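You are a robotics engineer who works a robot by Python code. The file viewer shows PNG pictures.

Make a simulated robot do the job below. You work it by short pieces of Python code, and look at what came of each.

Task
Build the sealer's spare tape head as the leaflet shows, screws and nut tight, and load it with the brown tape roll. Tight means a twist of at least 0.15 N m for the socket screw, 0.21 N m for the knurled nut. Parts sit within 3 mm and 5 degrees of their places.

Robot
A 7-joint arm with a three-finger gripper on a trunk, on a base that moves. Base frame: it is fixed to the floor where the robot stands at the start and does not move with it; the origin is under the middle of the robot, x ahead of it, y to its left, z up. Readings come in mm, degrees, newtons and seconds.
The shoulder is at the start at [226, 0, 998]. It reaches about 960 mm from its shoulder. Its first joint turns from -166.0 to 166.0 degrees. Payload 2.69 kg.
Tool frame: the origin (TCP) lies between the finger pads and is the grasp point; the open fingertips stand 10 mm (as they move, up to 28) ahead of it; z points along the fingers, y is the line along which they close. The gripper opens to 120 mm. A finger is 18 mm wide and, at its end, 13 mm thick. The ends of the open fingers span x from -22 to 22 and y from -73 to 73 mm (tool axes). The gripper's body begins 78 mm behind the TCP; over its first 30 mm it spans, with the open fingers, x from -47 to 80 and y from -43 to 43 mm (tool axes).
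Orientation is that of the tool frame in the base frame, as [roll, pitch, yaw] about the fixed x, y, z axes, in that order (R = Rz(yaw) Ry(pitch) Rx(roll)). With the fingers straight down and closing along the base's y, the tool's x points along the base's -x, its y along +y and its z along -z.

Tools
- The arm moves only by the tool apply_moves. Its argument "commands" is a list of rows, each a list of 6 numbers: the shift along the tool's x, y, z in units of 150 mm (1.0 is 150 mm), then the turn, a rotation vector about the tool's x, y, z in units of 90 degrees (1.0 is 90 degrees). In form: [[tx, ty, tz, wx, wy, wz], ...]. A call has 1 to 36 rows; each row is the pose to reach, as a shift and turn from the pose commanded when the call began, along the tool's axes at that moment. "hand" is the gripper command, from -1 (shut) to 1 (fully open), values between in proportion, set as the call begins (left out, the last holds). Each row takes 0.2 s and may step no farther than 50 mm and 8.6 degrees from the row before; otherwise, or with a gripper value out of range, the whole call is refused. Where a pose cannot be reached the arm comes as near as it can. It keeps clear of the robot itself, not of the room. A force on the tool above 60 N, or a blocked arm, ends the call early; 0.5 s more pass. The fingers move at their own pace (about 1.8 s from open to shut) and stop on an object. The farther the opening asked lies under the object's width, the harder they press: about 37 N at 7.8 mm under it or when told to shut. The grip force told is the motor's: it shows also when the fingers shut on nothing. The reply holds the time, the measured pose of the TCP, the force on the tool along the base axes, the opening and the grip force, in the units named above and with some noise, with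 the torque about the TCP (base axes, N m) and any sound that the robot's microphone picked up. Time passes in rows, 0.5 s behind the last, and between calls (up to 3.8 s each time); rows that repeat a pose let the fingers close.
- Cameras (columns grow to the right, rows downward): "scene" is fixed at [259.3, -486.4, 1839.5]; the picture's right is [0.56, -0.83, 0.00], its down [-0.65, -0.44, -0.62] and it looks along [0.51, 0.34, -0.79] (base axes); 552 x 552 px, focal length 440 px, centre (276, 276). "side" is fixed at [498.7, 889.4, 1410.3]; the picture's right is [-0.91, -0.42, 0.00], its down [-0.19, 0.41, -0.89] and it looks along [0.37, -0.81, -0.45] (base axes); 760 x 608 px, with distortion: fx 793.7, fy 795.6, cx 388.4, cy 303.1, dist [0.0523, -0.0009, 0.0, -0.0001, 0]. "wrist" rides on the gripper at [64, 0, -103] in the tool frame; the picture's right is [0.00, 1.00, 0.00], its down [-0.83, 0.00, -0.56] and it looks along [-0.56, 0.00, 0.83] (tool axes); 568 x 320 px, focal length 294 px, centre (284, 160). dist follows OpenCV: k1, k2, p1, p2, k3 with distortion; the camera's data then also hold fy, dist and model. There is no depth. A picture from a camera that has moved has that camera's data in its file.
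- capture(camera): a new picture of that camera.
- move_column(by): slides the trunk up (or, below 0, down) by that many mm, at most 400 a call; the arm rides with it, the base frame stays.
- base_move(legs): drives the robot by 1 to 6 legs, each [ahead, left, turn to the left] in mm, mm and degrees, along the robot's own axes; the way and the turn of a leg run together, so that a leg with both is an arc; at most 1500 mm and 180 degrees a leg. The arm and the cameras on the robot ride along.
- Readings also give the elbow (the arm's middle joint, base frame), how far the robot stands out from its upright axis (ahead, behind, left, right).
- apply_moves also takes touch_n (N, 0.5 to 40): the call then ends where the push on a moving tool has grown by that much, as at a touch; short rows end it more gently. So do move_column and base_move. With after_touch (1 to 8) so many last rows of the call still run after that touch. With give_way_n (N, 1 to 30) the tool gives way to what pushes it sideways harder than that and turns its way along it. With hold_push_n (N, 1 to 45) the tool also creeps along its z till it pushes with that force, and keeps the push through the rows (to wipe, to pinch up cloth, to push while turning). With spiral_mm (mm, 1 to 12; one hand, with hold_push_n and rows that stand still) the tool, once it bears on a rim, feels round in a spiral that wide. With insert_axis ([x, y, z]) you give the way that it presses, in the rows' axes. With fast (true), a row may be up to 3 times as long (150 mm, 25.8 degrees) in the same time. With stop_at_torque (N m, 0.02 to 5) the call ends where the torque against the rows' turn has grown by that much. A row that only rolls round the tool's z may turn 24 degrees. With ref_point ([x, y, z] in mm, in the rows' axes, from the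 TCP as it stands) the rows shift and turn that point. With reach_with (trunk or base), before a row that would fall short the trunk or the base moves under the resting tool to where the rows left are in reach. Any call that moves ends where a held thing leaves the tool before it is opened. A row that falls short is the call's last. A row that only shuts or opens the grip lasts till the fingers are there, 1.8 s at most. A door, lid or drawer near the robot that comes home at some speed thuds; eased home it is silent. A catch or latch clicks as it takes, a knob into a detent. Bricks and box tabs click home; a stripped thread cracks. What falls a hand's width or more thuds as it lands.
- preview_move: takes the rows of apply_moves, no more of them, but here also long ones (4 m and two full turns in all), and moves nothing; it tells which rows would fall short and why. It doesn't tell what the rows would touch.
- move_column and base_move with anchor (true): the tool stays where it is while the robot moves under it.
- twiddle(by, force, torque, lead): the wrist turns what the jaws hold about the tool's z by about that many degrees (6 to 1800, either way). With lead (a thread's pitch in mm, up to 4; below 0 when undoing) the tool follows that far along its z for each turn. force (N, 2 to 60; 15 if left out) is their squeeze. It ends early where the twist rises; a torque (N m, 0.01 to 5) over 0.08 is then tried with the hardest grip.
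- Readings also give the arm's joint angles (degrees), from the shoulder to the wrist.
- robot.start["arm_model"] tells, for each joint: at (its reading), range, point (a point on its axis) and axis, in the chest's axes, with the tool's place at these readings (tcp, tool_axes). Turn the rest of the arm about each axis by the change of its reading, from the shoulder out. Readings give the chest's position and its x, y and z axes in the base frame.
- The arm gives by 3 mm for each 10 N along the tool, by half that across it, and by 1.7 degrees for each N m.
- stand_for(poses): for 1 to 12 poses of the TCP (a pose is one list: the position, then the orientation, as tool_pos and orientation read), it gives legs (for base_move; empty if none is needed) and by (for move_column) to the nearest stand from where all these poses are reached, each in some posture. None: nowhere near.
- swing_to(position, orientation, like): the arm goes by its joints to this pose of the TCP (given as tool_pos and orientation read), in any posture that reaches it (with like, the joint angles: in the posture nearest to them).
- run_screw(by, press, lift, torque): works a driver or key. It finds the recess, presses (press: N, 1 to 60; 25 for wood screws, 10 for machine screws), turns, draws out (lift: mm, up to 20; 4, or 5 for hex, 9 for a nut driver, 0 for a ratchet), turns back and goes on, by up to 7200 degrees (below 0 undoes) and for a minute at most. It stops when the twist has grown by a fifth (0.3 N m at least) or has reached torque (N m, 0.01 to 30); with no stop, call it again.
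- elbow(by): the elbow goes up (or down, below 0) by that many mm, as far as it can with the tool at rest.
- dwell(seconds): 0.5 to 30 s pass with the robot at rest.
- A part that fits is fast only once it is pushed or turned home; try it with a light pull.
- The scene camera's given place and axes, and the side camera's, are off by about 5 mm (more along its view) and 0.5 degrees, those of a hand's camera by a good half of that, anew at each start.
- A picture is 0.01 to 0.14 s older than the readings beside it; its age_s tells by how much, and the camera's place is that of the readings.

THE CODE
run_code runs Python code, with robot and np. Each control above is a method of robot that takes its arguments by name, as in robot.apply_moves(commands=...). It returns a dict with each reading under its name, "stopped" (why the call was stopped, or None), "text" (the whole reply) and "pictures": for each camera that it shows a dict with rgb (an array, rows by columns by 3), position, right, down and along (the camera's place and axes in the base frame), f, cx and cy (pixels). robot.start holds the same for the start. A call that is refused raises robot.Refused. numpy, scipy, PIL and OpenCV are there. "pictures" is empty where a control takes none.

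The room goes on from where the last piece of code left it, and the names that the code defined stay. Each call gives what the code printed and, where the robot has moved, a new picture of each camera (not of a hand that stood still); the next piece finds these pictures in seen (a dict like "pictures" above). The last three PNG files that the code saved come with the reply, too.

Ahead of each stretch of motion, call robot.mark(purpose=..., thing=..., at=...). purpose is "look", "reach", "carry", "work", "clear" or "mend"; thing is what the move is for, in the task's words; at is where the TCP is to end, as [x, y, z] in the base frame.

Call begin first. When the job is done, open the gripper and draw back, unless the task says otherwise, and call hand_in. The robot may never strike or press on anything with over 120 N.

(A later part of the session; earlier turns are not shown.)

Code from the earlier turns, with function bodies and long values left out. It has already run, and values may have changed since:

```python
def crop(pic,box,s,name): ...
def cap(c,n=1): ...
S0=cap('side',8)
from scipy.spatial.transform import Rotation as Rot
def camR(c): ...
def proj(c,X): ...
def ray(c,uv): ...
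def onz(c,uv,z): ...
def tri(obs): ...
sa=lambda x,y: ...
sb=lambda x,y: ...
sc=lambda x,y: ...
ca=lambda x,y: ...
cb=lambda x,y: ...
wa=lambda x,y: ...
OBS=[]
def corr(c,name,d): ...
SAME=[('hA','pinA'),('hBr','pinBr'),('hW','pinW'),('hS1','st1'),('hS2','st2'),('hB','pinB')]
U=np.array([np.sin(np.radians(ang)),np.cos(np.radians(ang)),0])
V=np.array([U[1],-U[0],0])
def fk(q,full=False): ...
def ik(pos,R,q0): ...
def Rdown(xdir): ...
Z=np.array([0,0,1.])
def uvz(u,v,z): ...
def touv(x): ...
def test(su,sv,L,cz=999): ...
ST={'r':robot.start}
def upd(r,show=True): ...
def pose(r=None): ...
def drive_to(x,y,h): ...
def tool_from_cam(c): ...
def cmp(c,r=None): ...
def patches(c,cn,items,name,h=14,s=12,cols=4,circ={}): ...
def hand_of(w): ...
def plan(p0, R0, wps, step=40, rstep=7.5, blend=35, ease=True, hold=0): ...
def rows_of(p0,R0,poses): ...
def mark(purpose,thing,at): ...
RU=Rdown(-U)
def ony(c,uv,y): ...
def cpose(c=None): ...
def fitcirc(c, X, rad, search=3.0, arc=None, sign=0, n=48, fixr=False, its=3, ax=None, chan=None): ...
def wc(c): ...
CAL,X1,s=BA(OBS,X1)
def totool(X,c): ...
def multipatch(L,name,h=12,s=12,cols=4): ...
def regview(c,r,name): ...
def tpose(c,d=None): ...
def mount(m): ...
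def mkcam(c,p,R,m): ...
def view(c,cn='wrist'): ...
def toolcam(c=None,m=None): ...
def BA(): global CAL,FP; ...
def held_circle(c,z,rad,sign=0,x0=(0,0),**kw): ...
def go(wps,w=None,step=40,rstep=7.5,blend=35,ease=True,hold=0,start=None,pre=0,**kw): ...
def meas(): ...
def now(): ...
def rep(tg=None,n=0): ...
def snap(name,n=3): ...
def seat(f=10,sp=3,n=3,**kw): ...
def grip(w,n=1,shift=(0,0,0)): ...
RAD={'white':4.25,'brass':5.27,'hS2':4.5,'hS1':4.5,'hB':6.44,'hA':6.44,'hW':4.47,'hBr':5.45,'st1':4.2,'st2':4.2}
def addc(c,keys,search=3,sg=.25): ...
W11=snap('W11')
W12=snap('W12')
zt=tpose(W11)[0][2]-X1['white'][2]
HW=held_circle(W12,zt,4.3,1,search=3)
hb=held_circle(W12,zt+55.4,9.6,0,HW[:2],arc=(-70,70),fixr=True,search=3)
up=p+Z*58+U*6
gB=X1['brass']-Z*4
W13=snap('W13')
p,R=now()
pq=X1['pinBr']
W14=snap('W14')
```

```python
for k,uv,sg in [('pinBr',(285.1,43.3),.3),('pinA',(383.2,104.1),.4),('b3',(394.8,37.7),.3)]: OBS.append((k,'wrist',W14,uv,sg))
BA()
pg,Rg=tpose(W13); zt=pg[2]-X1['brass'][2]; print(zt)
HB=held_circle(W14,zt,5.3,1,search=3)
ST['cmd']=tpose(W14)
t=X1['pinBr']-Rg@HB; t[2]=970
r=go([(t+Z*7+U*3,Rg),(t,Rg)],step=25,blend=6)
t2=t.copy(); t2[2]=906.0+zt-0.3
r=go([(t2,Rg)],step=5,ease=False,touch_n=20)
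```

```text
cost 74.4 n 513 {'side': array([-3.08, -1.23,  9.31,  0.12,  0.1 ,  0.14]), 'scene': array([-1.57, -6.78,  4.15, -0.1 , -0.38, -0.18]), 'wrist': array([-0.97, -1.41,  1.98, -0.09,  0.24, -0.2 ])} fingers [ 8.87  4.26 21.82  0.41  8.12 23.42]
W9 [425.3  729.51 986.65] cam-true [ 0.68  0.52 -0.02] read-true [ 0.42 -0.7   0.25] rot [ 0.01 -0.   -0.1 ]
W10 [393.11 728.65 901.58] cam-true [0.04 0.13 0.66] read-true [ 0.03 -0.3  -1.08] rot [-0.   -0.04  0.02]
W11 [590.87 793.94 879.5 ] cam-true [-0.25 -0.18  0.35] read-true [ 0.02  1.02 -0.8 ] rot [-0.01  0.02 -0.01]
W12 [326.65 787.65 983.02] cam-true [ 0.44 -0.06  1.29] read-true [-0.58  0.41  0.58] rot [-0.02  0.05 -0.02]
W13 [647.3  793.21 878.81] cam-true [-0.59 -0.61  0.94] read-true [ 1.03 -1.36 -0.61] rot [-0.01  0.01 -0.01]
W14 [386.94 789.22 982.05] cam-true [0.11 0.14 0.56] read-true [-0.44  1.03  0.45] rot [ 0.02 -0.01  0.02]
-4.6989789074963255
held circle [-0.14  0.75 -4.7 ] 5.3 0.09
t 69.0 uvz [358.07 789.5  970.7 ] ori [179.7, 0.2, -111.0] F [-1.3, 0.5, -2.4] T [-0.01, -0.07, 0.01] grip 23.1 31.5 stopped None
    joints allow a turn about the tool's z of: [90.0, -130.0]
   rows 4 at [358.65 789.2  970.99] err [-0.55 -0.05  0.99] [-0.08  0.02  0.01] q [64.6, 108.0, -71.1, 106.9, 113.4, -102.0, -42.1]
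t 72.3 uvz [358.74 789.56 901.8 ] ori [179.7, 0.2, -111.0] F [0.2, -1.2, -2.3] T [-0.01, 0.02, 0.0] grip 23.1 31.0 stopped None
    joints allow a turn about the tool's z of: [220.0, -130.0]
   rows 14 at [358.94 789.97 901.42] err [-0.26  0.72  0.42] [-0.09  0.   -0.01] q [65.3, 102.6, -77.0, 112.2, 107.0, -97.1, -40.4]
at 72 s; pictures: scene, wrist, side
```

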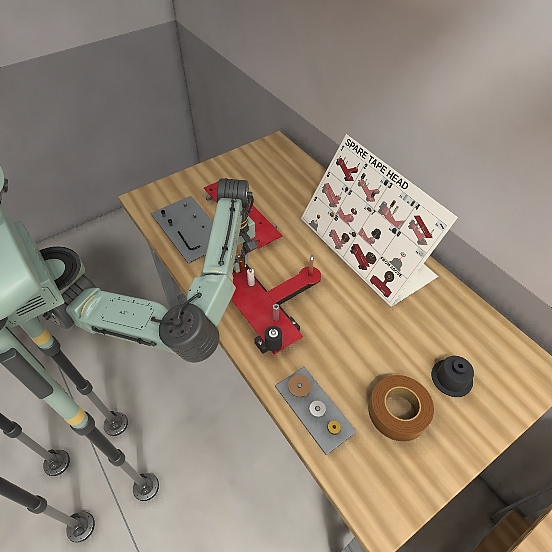

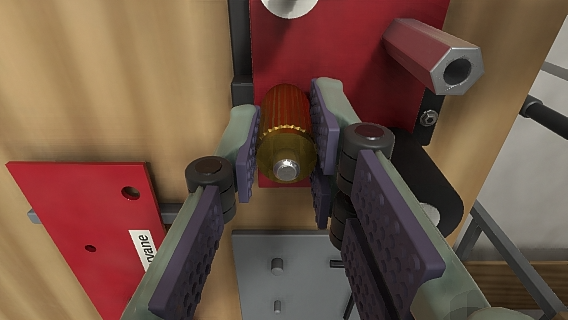

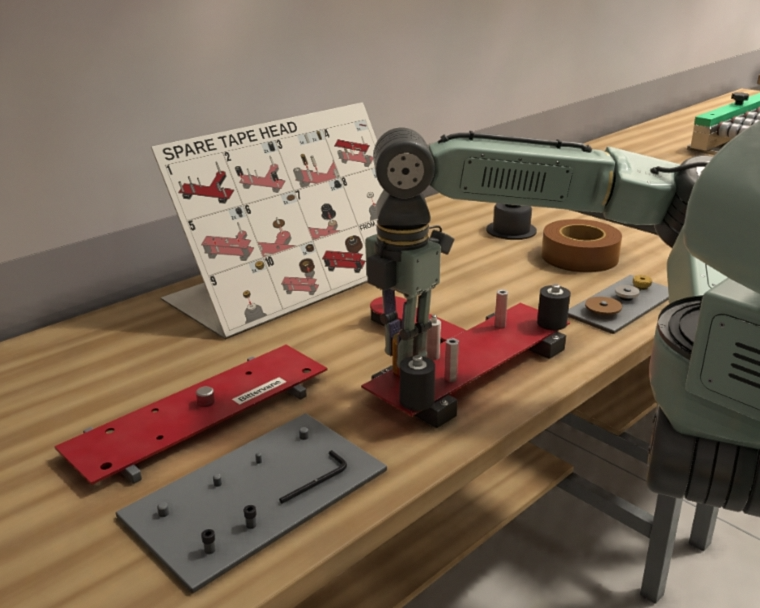

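```python
p,R=now()
up=p+Z*58+U*5+V*3
mark('clear','brass roller',up)
r=go([(p+Z*42,R),(up,RU)],w=36,pre=2,blend=10)
gK=X1['knob'].copy(); gK[2]=870
print(touv(X1['knob']),touv(X1['hB']))
mark('reach','top plate',gK)
r=go([(gK+Z*75,RU),(gK,RU)],w=40,blend=40,step=45)
W15=snap('W15'); S15=cap('side',4)
addc(W15,['hA','hBr','hW','hS1'],search=4)
held_circle(W15,870-857.2,9,0,search=4)
crop(W15,(0,0,568,320),2.6,'a.png'); crop(S15,(345,300,585,440),6,'b.png')
```

```text
t 74.2 uvz [364.4 791.8 959.1] ori [-179.7, -0.1, -111.0] F [0.1, 0.4, -0.4] T [-0.02, -0.02, -0.01] grip 36.5 0.0 stopped None
    joints allow a turn about the tool's z of: [100.0, -130.0]
   rows 6 at [364.58 791.69 959.57] err [ 0.38 -0.57  0.57] [-0.21 -0.15 -0.2 ] q [64.1, 107.3, -72.2, 108.0, 112.1, -100.7, -41.1]
[573.61 927.95 856.97] [434.26 898.27 839.49]
t 76.4 uvz [574.12 927.35 870.6 ] ori [-179.7, -0.2, -111.0] F [0.2, 0.3, 0.3] T [-0.03, 0.01, -0.02] grip 39.7 0.0 stopped None
    joints allow a turn about the tool's z of: [210.0, -130.0]
   rows 9 at [574.61 927.77 871.17] err [ 1.   -0.18  1.17] [-0.2  -0.24 -0.16] q [24.2, 103.1, -89.6, 78.1, 102.5, -93.1, -35.5]
hA [1.04 0.52 0.  ] 6.45 0.1 True
hBr [1.28 0.55 0.  ] 5.45 0.09 True
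hW [1.17 0.62 0.  ] 4.52 0.09 True
hS1 [1.13 0.44 0.  ] 4.49 0.09 True
held circle [-0.34 -0.72 12.8 ] 9.59 0.23
at 76 s; pictures: scene, wrist, side, a.png, b.png
```

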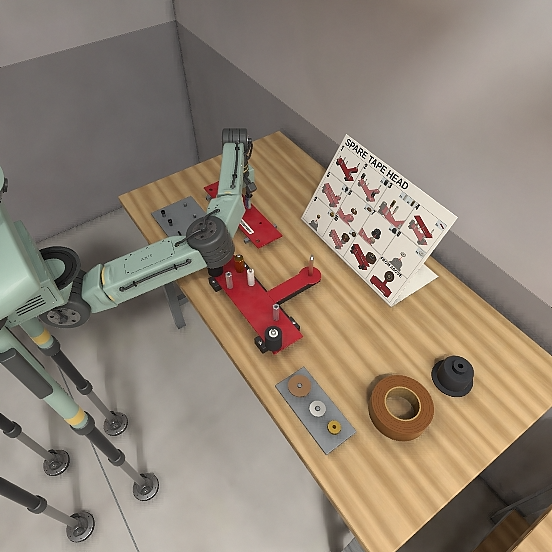

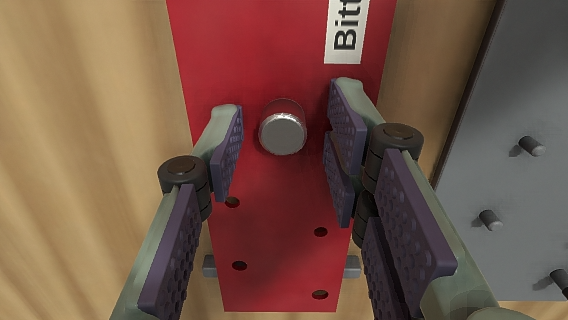

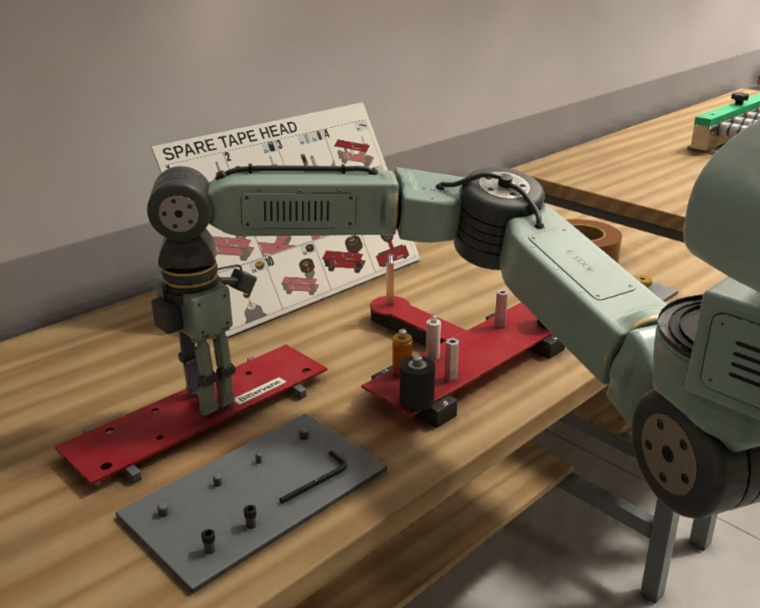

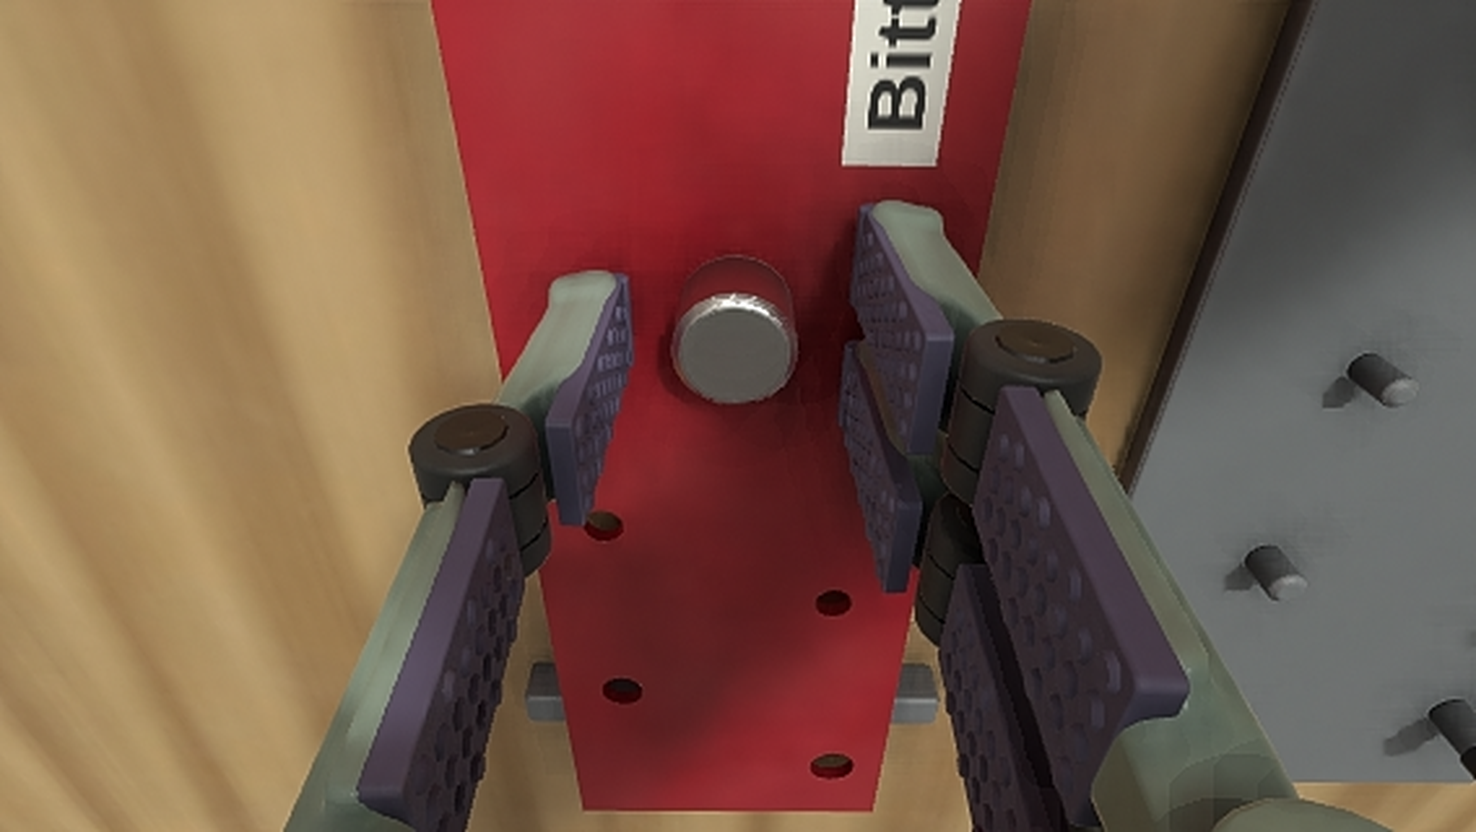

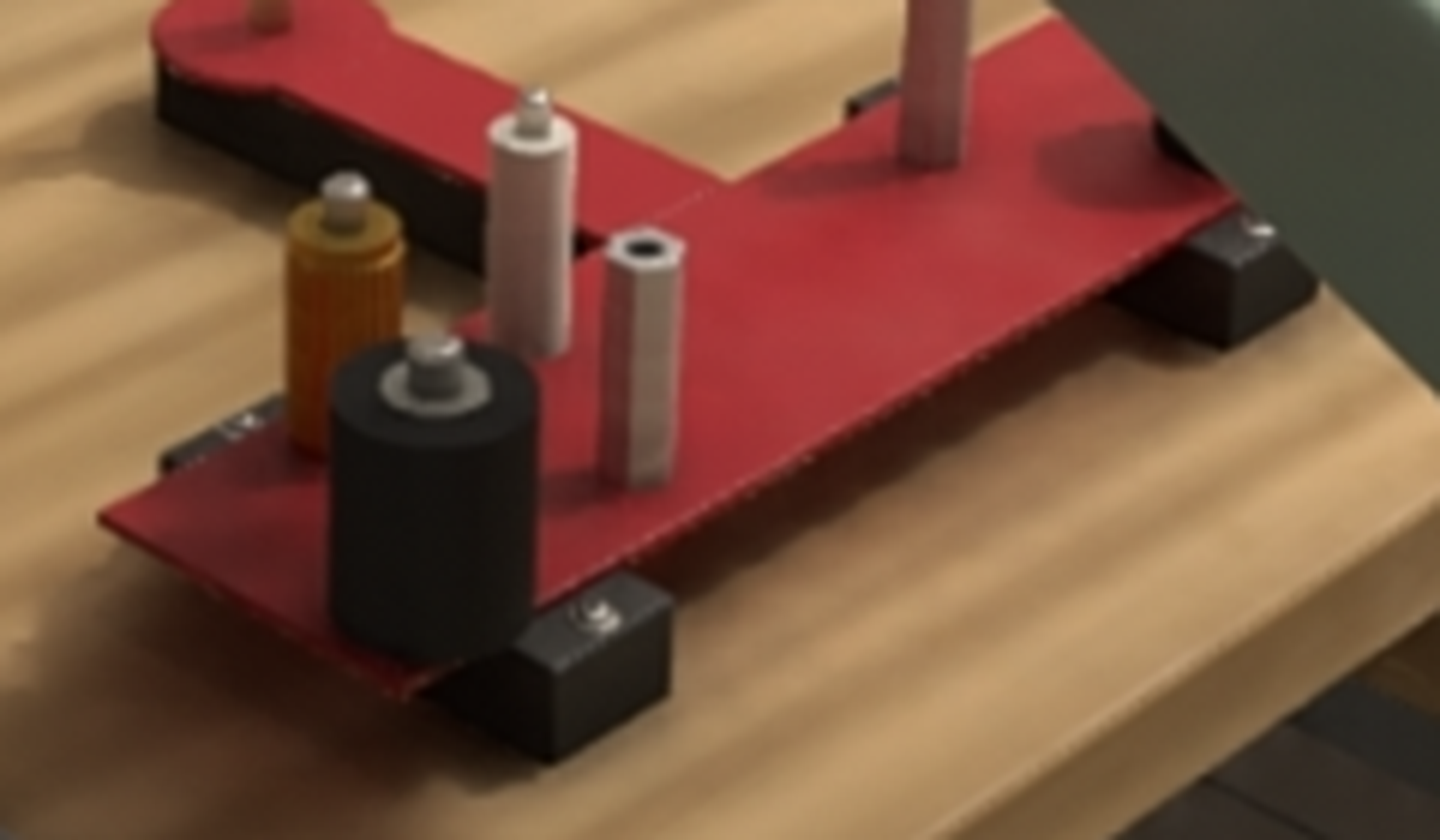

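```python
BA()
pg,Rg=tpose(W15)
def rigid2(A,B):
    a=A.mean(0); b=B.mean(0); A0=A-a; B0=B-b
    th=np.arctan2((A0[:,0]*B0[:,1]-A0[:,1]*B0[:,0]).sum(),(A0[:,:2]*B0[:,:2]).sum()); R=Rot.from_rotvec([0,0,th]).as_matrix(); return R,b-R@a
A=np.array([X1[a] for a,b in SAME]); B=np.array([X1[b] for a,b in SAME]); B[:,2]=A[:,2]
Rp,tp=rigid2(A,B); print('turn',np.degrees(Rot.from_matrix(Rp).as_rotvec()),'fit',(A@Rp.T+tp-B)[:,:2])
ST['cmd']=(pg,Rg)
r=grip(0,shift=(0,-1.2,0))
W16=snap('W16')
p,R=now()
tP=Rp@p+tp; tP[2]=p[2]+(924-836.3); RP=Rp@R
mark('carry','top plate',tP-Z*16)
r=go([(p+Z*100,R),(tP+Z*14+U*8+V*4,RP),(tP,RP)],blend=40,step=30)
W17=snap('W17'); S17=cap('side',4)
crop(W17,(0,0,568,320),2.6,'a.png'); crop(S17,(345,240,585,440),6,'b.png')
```

```text
cost 75.5 n 527 {'side': array([-2.98, -1.26,  8.9 ,  0.12,  0.09,  0.15]), 'scene': array([-1.55, -6.65,  3.88, -0.09, -0.38, -0.19]), 'wrist': array([-0.97, -1.45,  1.99, -0.1 ,  0.24, -0.21])} fingers [ 8.87  4.26 21.83  0.41  8.14 23.43]
W10 [393.16 728.69 901.59] cam-true [-0.02  0.09  0.65] read-true [-0.02 -0.33 -1.09] rot [-0.   -0.04  0.02]
W11 [590.99 793.98 879.54] cam-true [-0.37 -0.23  0.32] read-true [-0.1   0.98 -0.84] rot [-0.01  0.01 -0.  ]
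W12 [326.69 787.7  983.05] cam-true [ 0.4  -0.11  1.26] read-true [-0.62  0.37  0.55] rot [-0.03  0.05 -0.02]
W13 [647.45 793.25 878.84] cam-true [-0.73 -0.65  0.91] read-true [ 0.89 -1.4  -0.64] rot [-0.01  0.01 -0.01]
W14 [386.98 789.26 982.08] cam-true [0.07 0.1  0.52] read-true [-0.48  0.99  0.42] rot [ 0.02 -0.01  0.02]
W15 [573.96 927.38 870.88] cam-true [1.13 0.82 0.85] read-true [ 0.16 -0.03 -0.28] rot [ 0.01  0.01 -0.  ]
turn [0. 0. 0.] fit [[ 0.09 -0.03]
 [-0.06  0.04]
 [-0.04  0.03]
 [ 0.01  0.02]
 [ 0.02 -0.01]
 [-0.03 -0.06]]
t 76.9 uvz [573.72 928.25 869.8 ] ori [-179.7, -0.2, -111.0] F [0.8, -0.2, 0.6] T [-0.04, -0.03, -0.03] grip 21.3 7.8 stopped None
    joints allow a turn about the tool's z of: [210.0, -130.0]
   at [573.28 928.74 870.33] tilt [-0.19  0.21]
t 80.9 uvz [243.57 760.69 956.4 ] ori [-179.7, 0.0, -110.8] F [0.2, 0.8, -2.8] T [-0.04, 0.02, 0.0] grip 21.3 36.7 stopped None
    joints allow a turn about the tool's z of: [50.0, -120.0]
   rows 18 at [243.25 760.09 956.26] err [-1.11  1.4  -2.33] [-0.06  0.17  0.11] q [80.2, 106.0, -71.9, 108.2, 111.1, -101.2, -57.2]
at 81 s; pictures: scene, wrist, side, a.png, b.png
```

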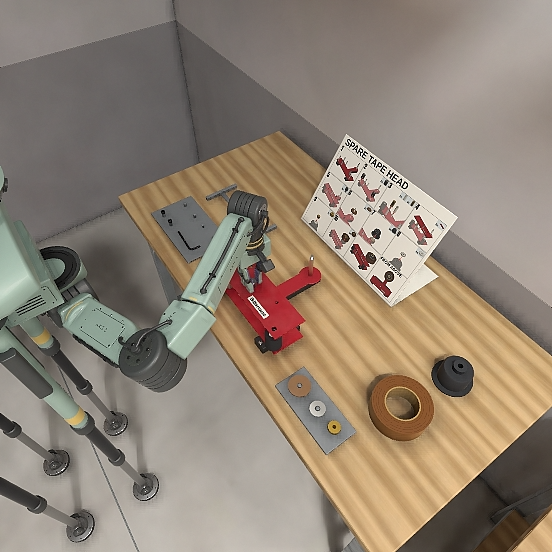

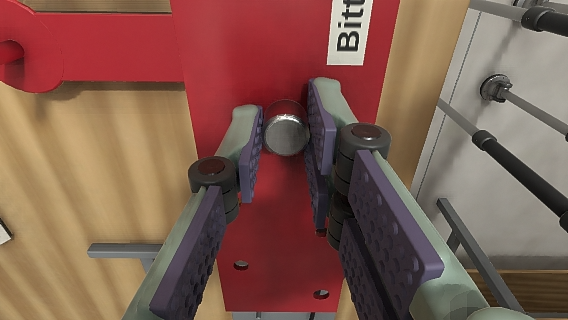

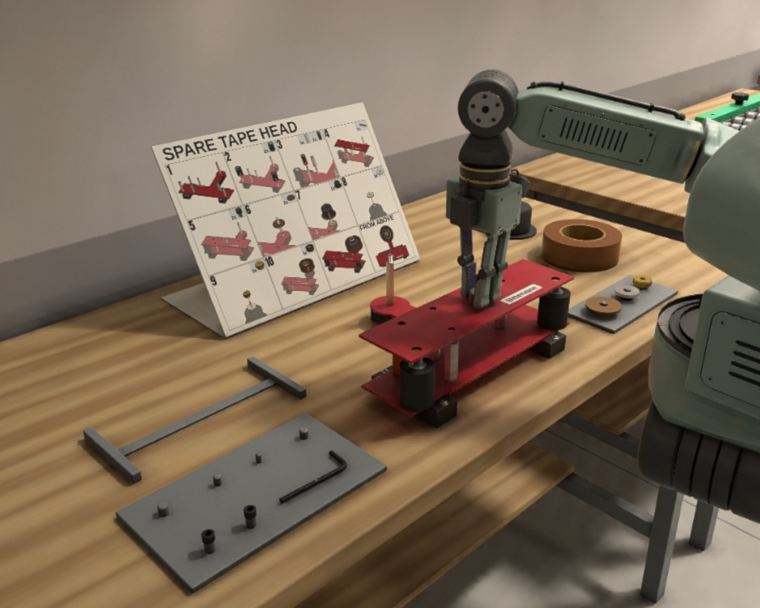

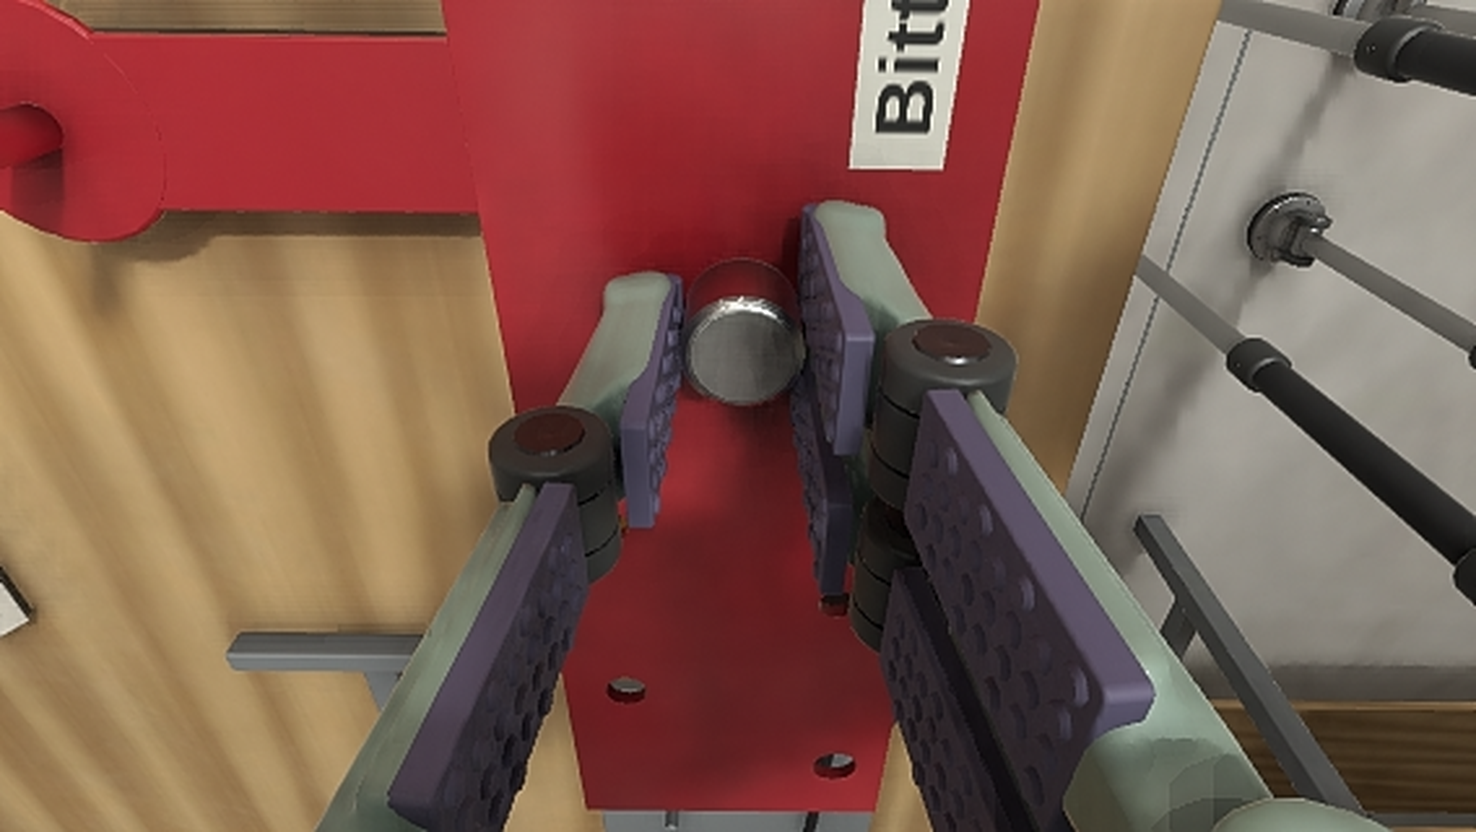

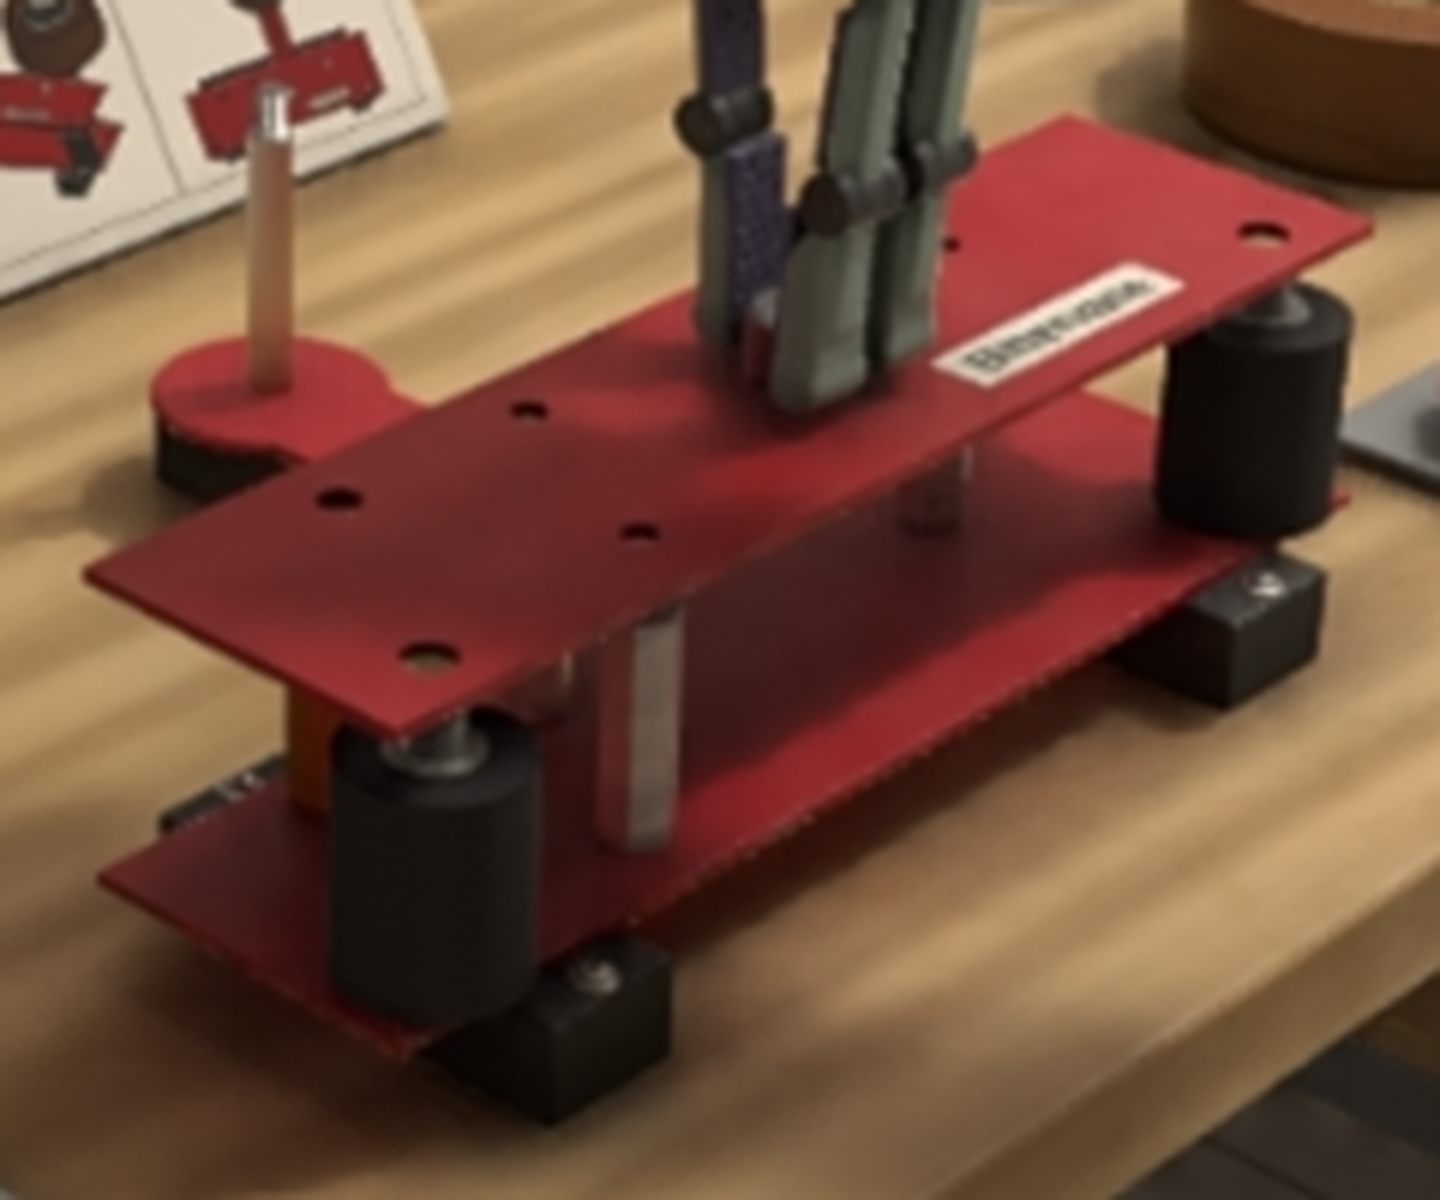

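```python
C17=cap('scene',6)
PL={k:Rp@X1[k]+tp for k in ['hA','hBr','hW','hS1','hS2','hB','pl1','pl2','pl3','pl4','knob']}
dz=925.0-X1['hA'][2]
ob=[]
Sv=view(S17,'side'); S0v=view(S0,'side'); Cv=view(C17,'scene')
# side-camera bias check with the same fit on the first picture
for k in ['hA','hBr','hW','hS1','hB']:
    X,rr,e=fitcirc(S0v,X1[k],RAD[k],search=1.5,sign=1); b_=proj(S0v,X)-proj(S0v,X1[k])
    g0=onz(Sv,sb(*{'hA':(429,655),'hBr':(339,497),'hW':(529,410),'hS1':(639,532),'hB':(1263,232)}[k]),925)
    X,rr,e=fitcirc(Sv,g0,RAD[k],search=1.5,sign=1); uv=proj(Sv,X); print(k,'bias',b_,uv,touv(X-PL[k])[:2],round(rr,2)); ob.append((k,Sv,uv,.2))
for k,q in {'pl1':(396,729),'pl2':(83,570),'pl3':(1066,114),'pl4':(1375,226)}.items(): ob.append((k,Sv,np.array(sb(*q)),.5))
wob=[]
for k,q in {'hA':(834,765),'hBr':(626,689)}.items():
    tc=toolcam(W17); d=ray(tc,wa(*q)); g0=tc['position']+d*(31.4-tc['position'][2])/d[2]
    X=held_circle(W17,31.4,RAD[k],1,g0[:2],search=2); wob.append((k,proj(tc,X),.2))
wob+=[('pl1',np.array(wa(875,810)),.5),('pl2',np.array(wa(588,809)),.5)]
Xk=held_circle(W17,13.9,9.6,0,(-.5,.6),search=2); 
crop(C17,(220,260,320,360),12,'a.png')
for k in ['pl3','pl4','hB','hS2']: print(k,(proj(Cv,PL[k]+Z*dz)-[220,260])*12)
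```

```text
hA bias [0.24 0.02] [416.6  349.29] [-0.32  2.29] 5.82
hBr bias [ 0.25 -0.2 ] [401.57 323.26] [0.02 2.08] 4.75
hW bias [ 0.2  -0.56] [433.19 308.32] [-0.12  2.26] 3.96
hS1 bias [0.11 0.11] [451.71 328.68] [0.11 2.01] 3.81
hB bias [0.14 0.04] [555.74 278.58] [0.07 1.7 ] 5.58
held circle [-151.4    30.39   31.4 ] 6.37 0.1
held circle [-116.13  -29.71   31.4 ] 5.2 0.09
held circle [-0.95  0.92 13.9 ] 9.15 0.23
pl3 [1015.62  731.95]
pl4 [649.97 959.01]
hB [638.49 830.53]
hS2 [671.65 512.13]
at 81 s; pictures: a.png
```

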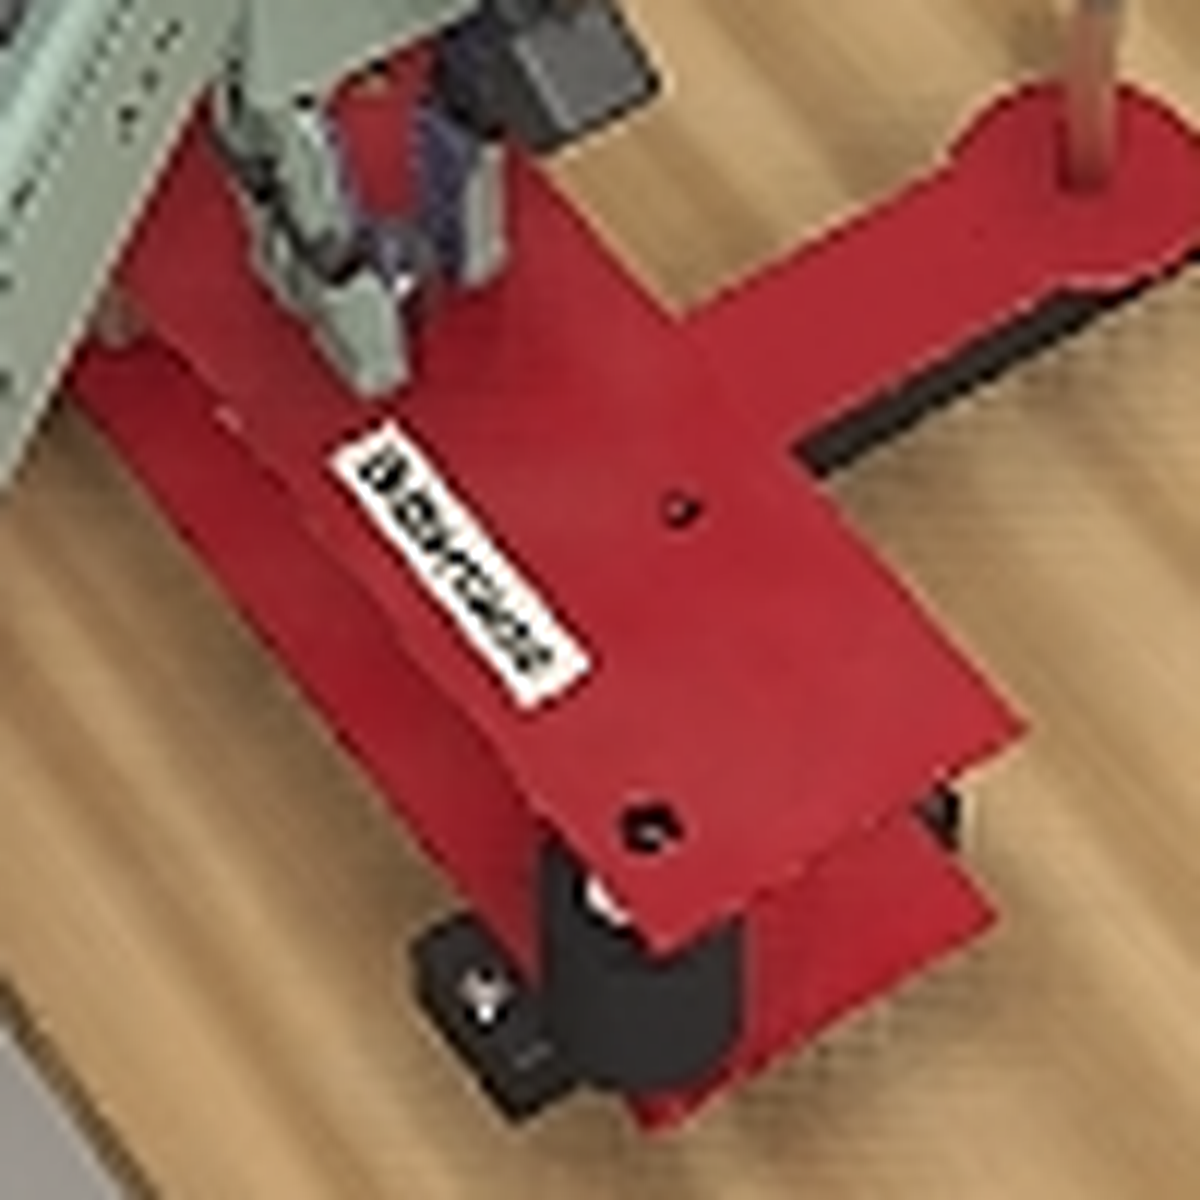

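```python
p,R=now()
a_=p-V*2.2-Z*3.5; b_=a_-Z*13
r=go([(a_,R),(b_,R)],step=2.5,ease=False,blend=1,touch_n=12)
S18=cap('side',4); crop(S18,(345,240,585,440),6,'b.png')
```

```text
t 82.5 uvz [244.22 759.58 942.4 ] ori [-179.7, 0.0, -110.8] F [-0.9, -0.5, 2.4] T [-0.01, 0.07, 0.03] grip 21.3 36.6 stopped None
    joints allow a turn about the tool's z of: [60.0, -120.0]
   rows 7 at [243.88 758.81 943.17] err [-0.48  2.32  1.09] [-0.12  0.19  0.14] q [80.9, 105.3, -73.2, 109.7, 110.1, -99.8, -57.0]
at 83 s; pictures: scene, wrist, side, b.png
```

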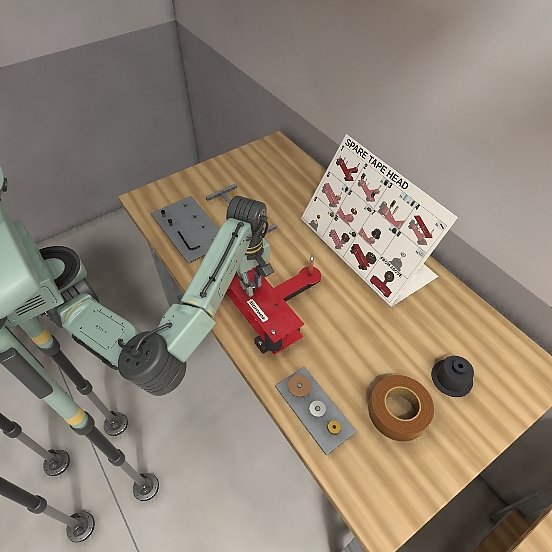

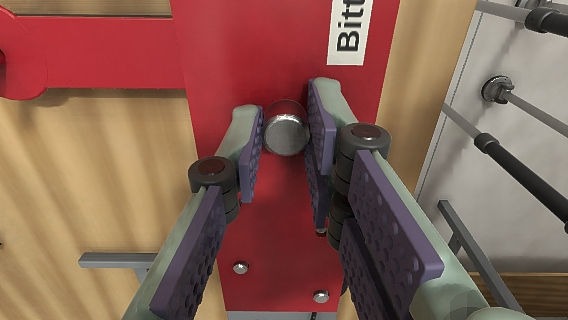

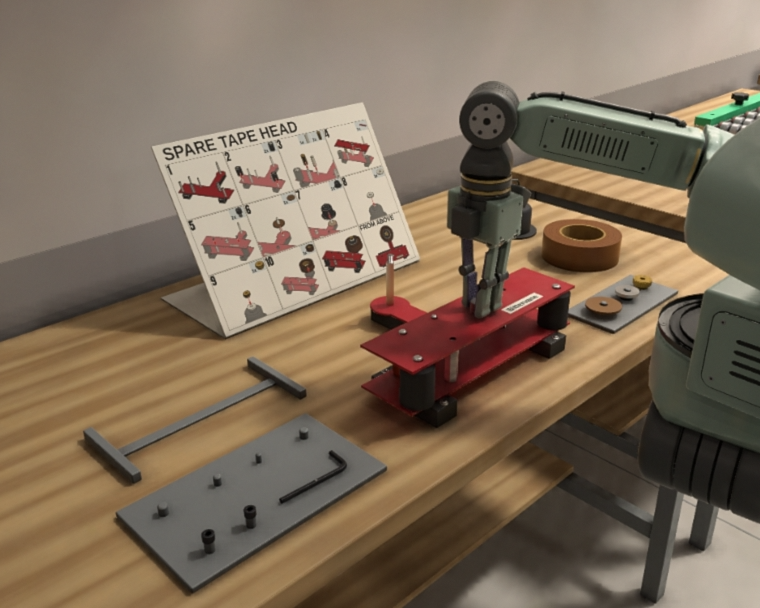

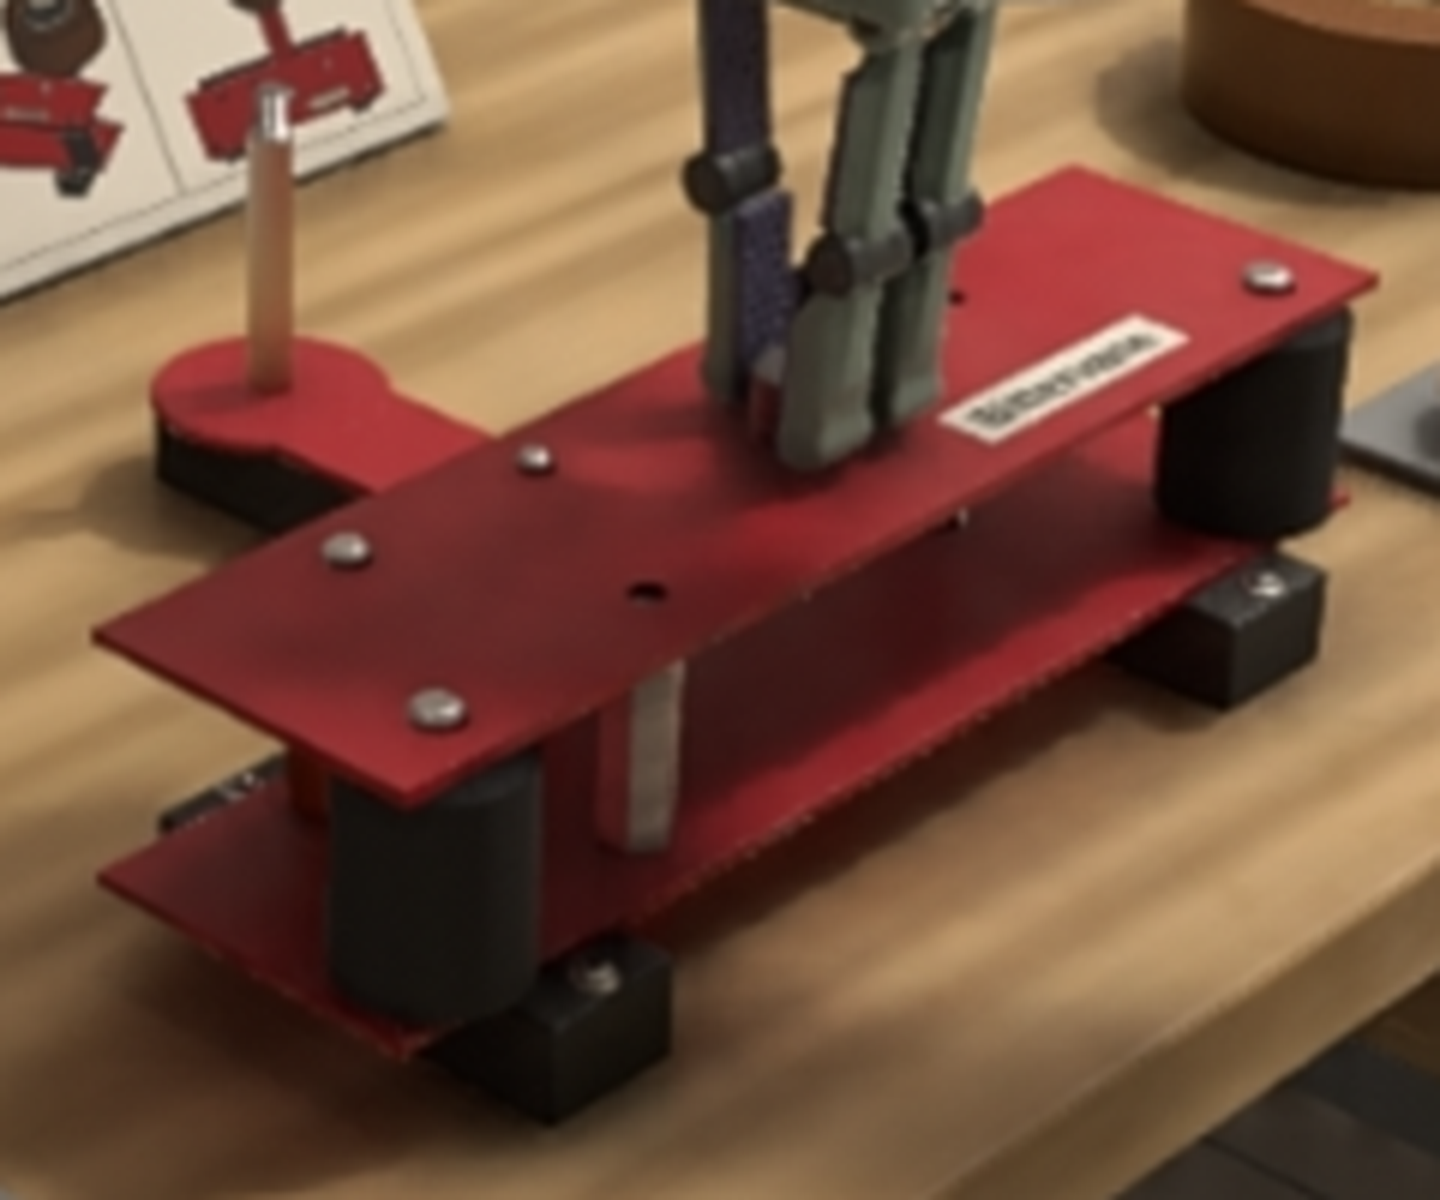

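```python
ST['cmd']=None
p,R=meas(); p=p-Z*0.8
up=p+Z*32+U*6
mark('clear','top plate',up)
r=go([(p+Z*22,RU),(up,RU)],w=34,pre=2,blend=8,start=(p,R))
print(touv(X1['scr2']),touv(X1['scr1']))
gS=X1['scr2'].copy(); gS[2]+=21.3
mark('reach','socket screw',gS)
r=go([(np.r_[gS[:2],972],RU),(gS,RU)],w=28,blend=45,step=45)
W19=snap('W19'); S19=cap('side',4)
crop(W19,(184,60,384,260),6,'a.png'); crop(S19,(200,440,300,560),9,'b.png')
multipatch([(W19,'wrist',k,c_) for k,c_ in [('scr2',[3,6.5]),('scr1',[3,6.5]),('tray1',[])]],'c.png',h=22,s=10,cols=3)
```

```text
t 84.6 uvz [249.27 758.52 972.6 ] ori [179.8, 0.2, -110.7] F [-0.8, 0.3, -0.9] T [-0.01, 0.01, -0.02] grip 33.5 0.1 stopped None
    joints allow a turn about the tool's z of: [40.0, -120.0]
   rows 5 at [249.78 758.09 973.33] err [-0.1  -0.72 -1.04] [0.18 0.15 0.03] q [79.6, 107.0, -70.2, 107.4, 112.9, -102.8, -56.6]
[658.77 713.72 851.44] [708.56 713.78 851.43]
t 87.6 uvz [657.97 711.92 868.9 ] ori [179.8, 0.1, -110.7] F [0.5, -1.1, -0.7] T [-0.02, -0.01, 0.0] grip 27.8 0.0 stopped None
    joints allow a turn about the tool's z of: [180.0, -170.0]
   rows 13 at [657.87 711.72 869.9 ] err [-0.9  -2.   -2.83] [0.14 0.12 0.01] q [25.3, 104.0, -82.4, 115.2, 106.0, -90.6, 1.1]
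0 scr2 [280.01 132.85] cross at [220. 219.]
1 scr1 [279.6  211.98] cross at [656. 220.]
2 tray1 [322.69 229.67] cross at [1097.  217.]
at 88 s; pictures: scene, wrist, side, a.png, b.png, c.png
```

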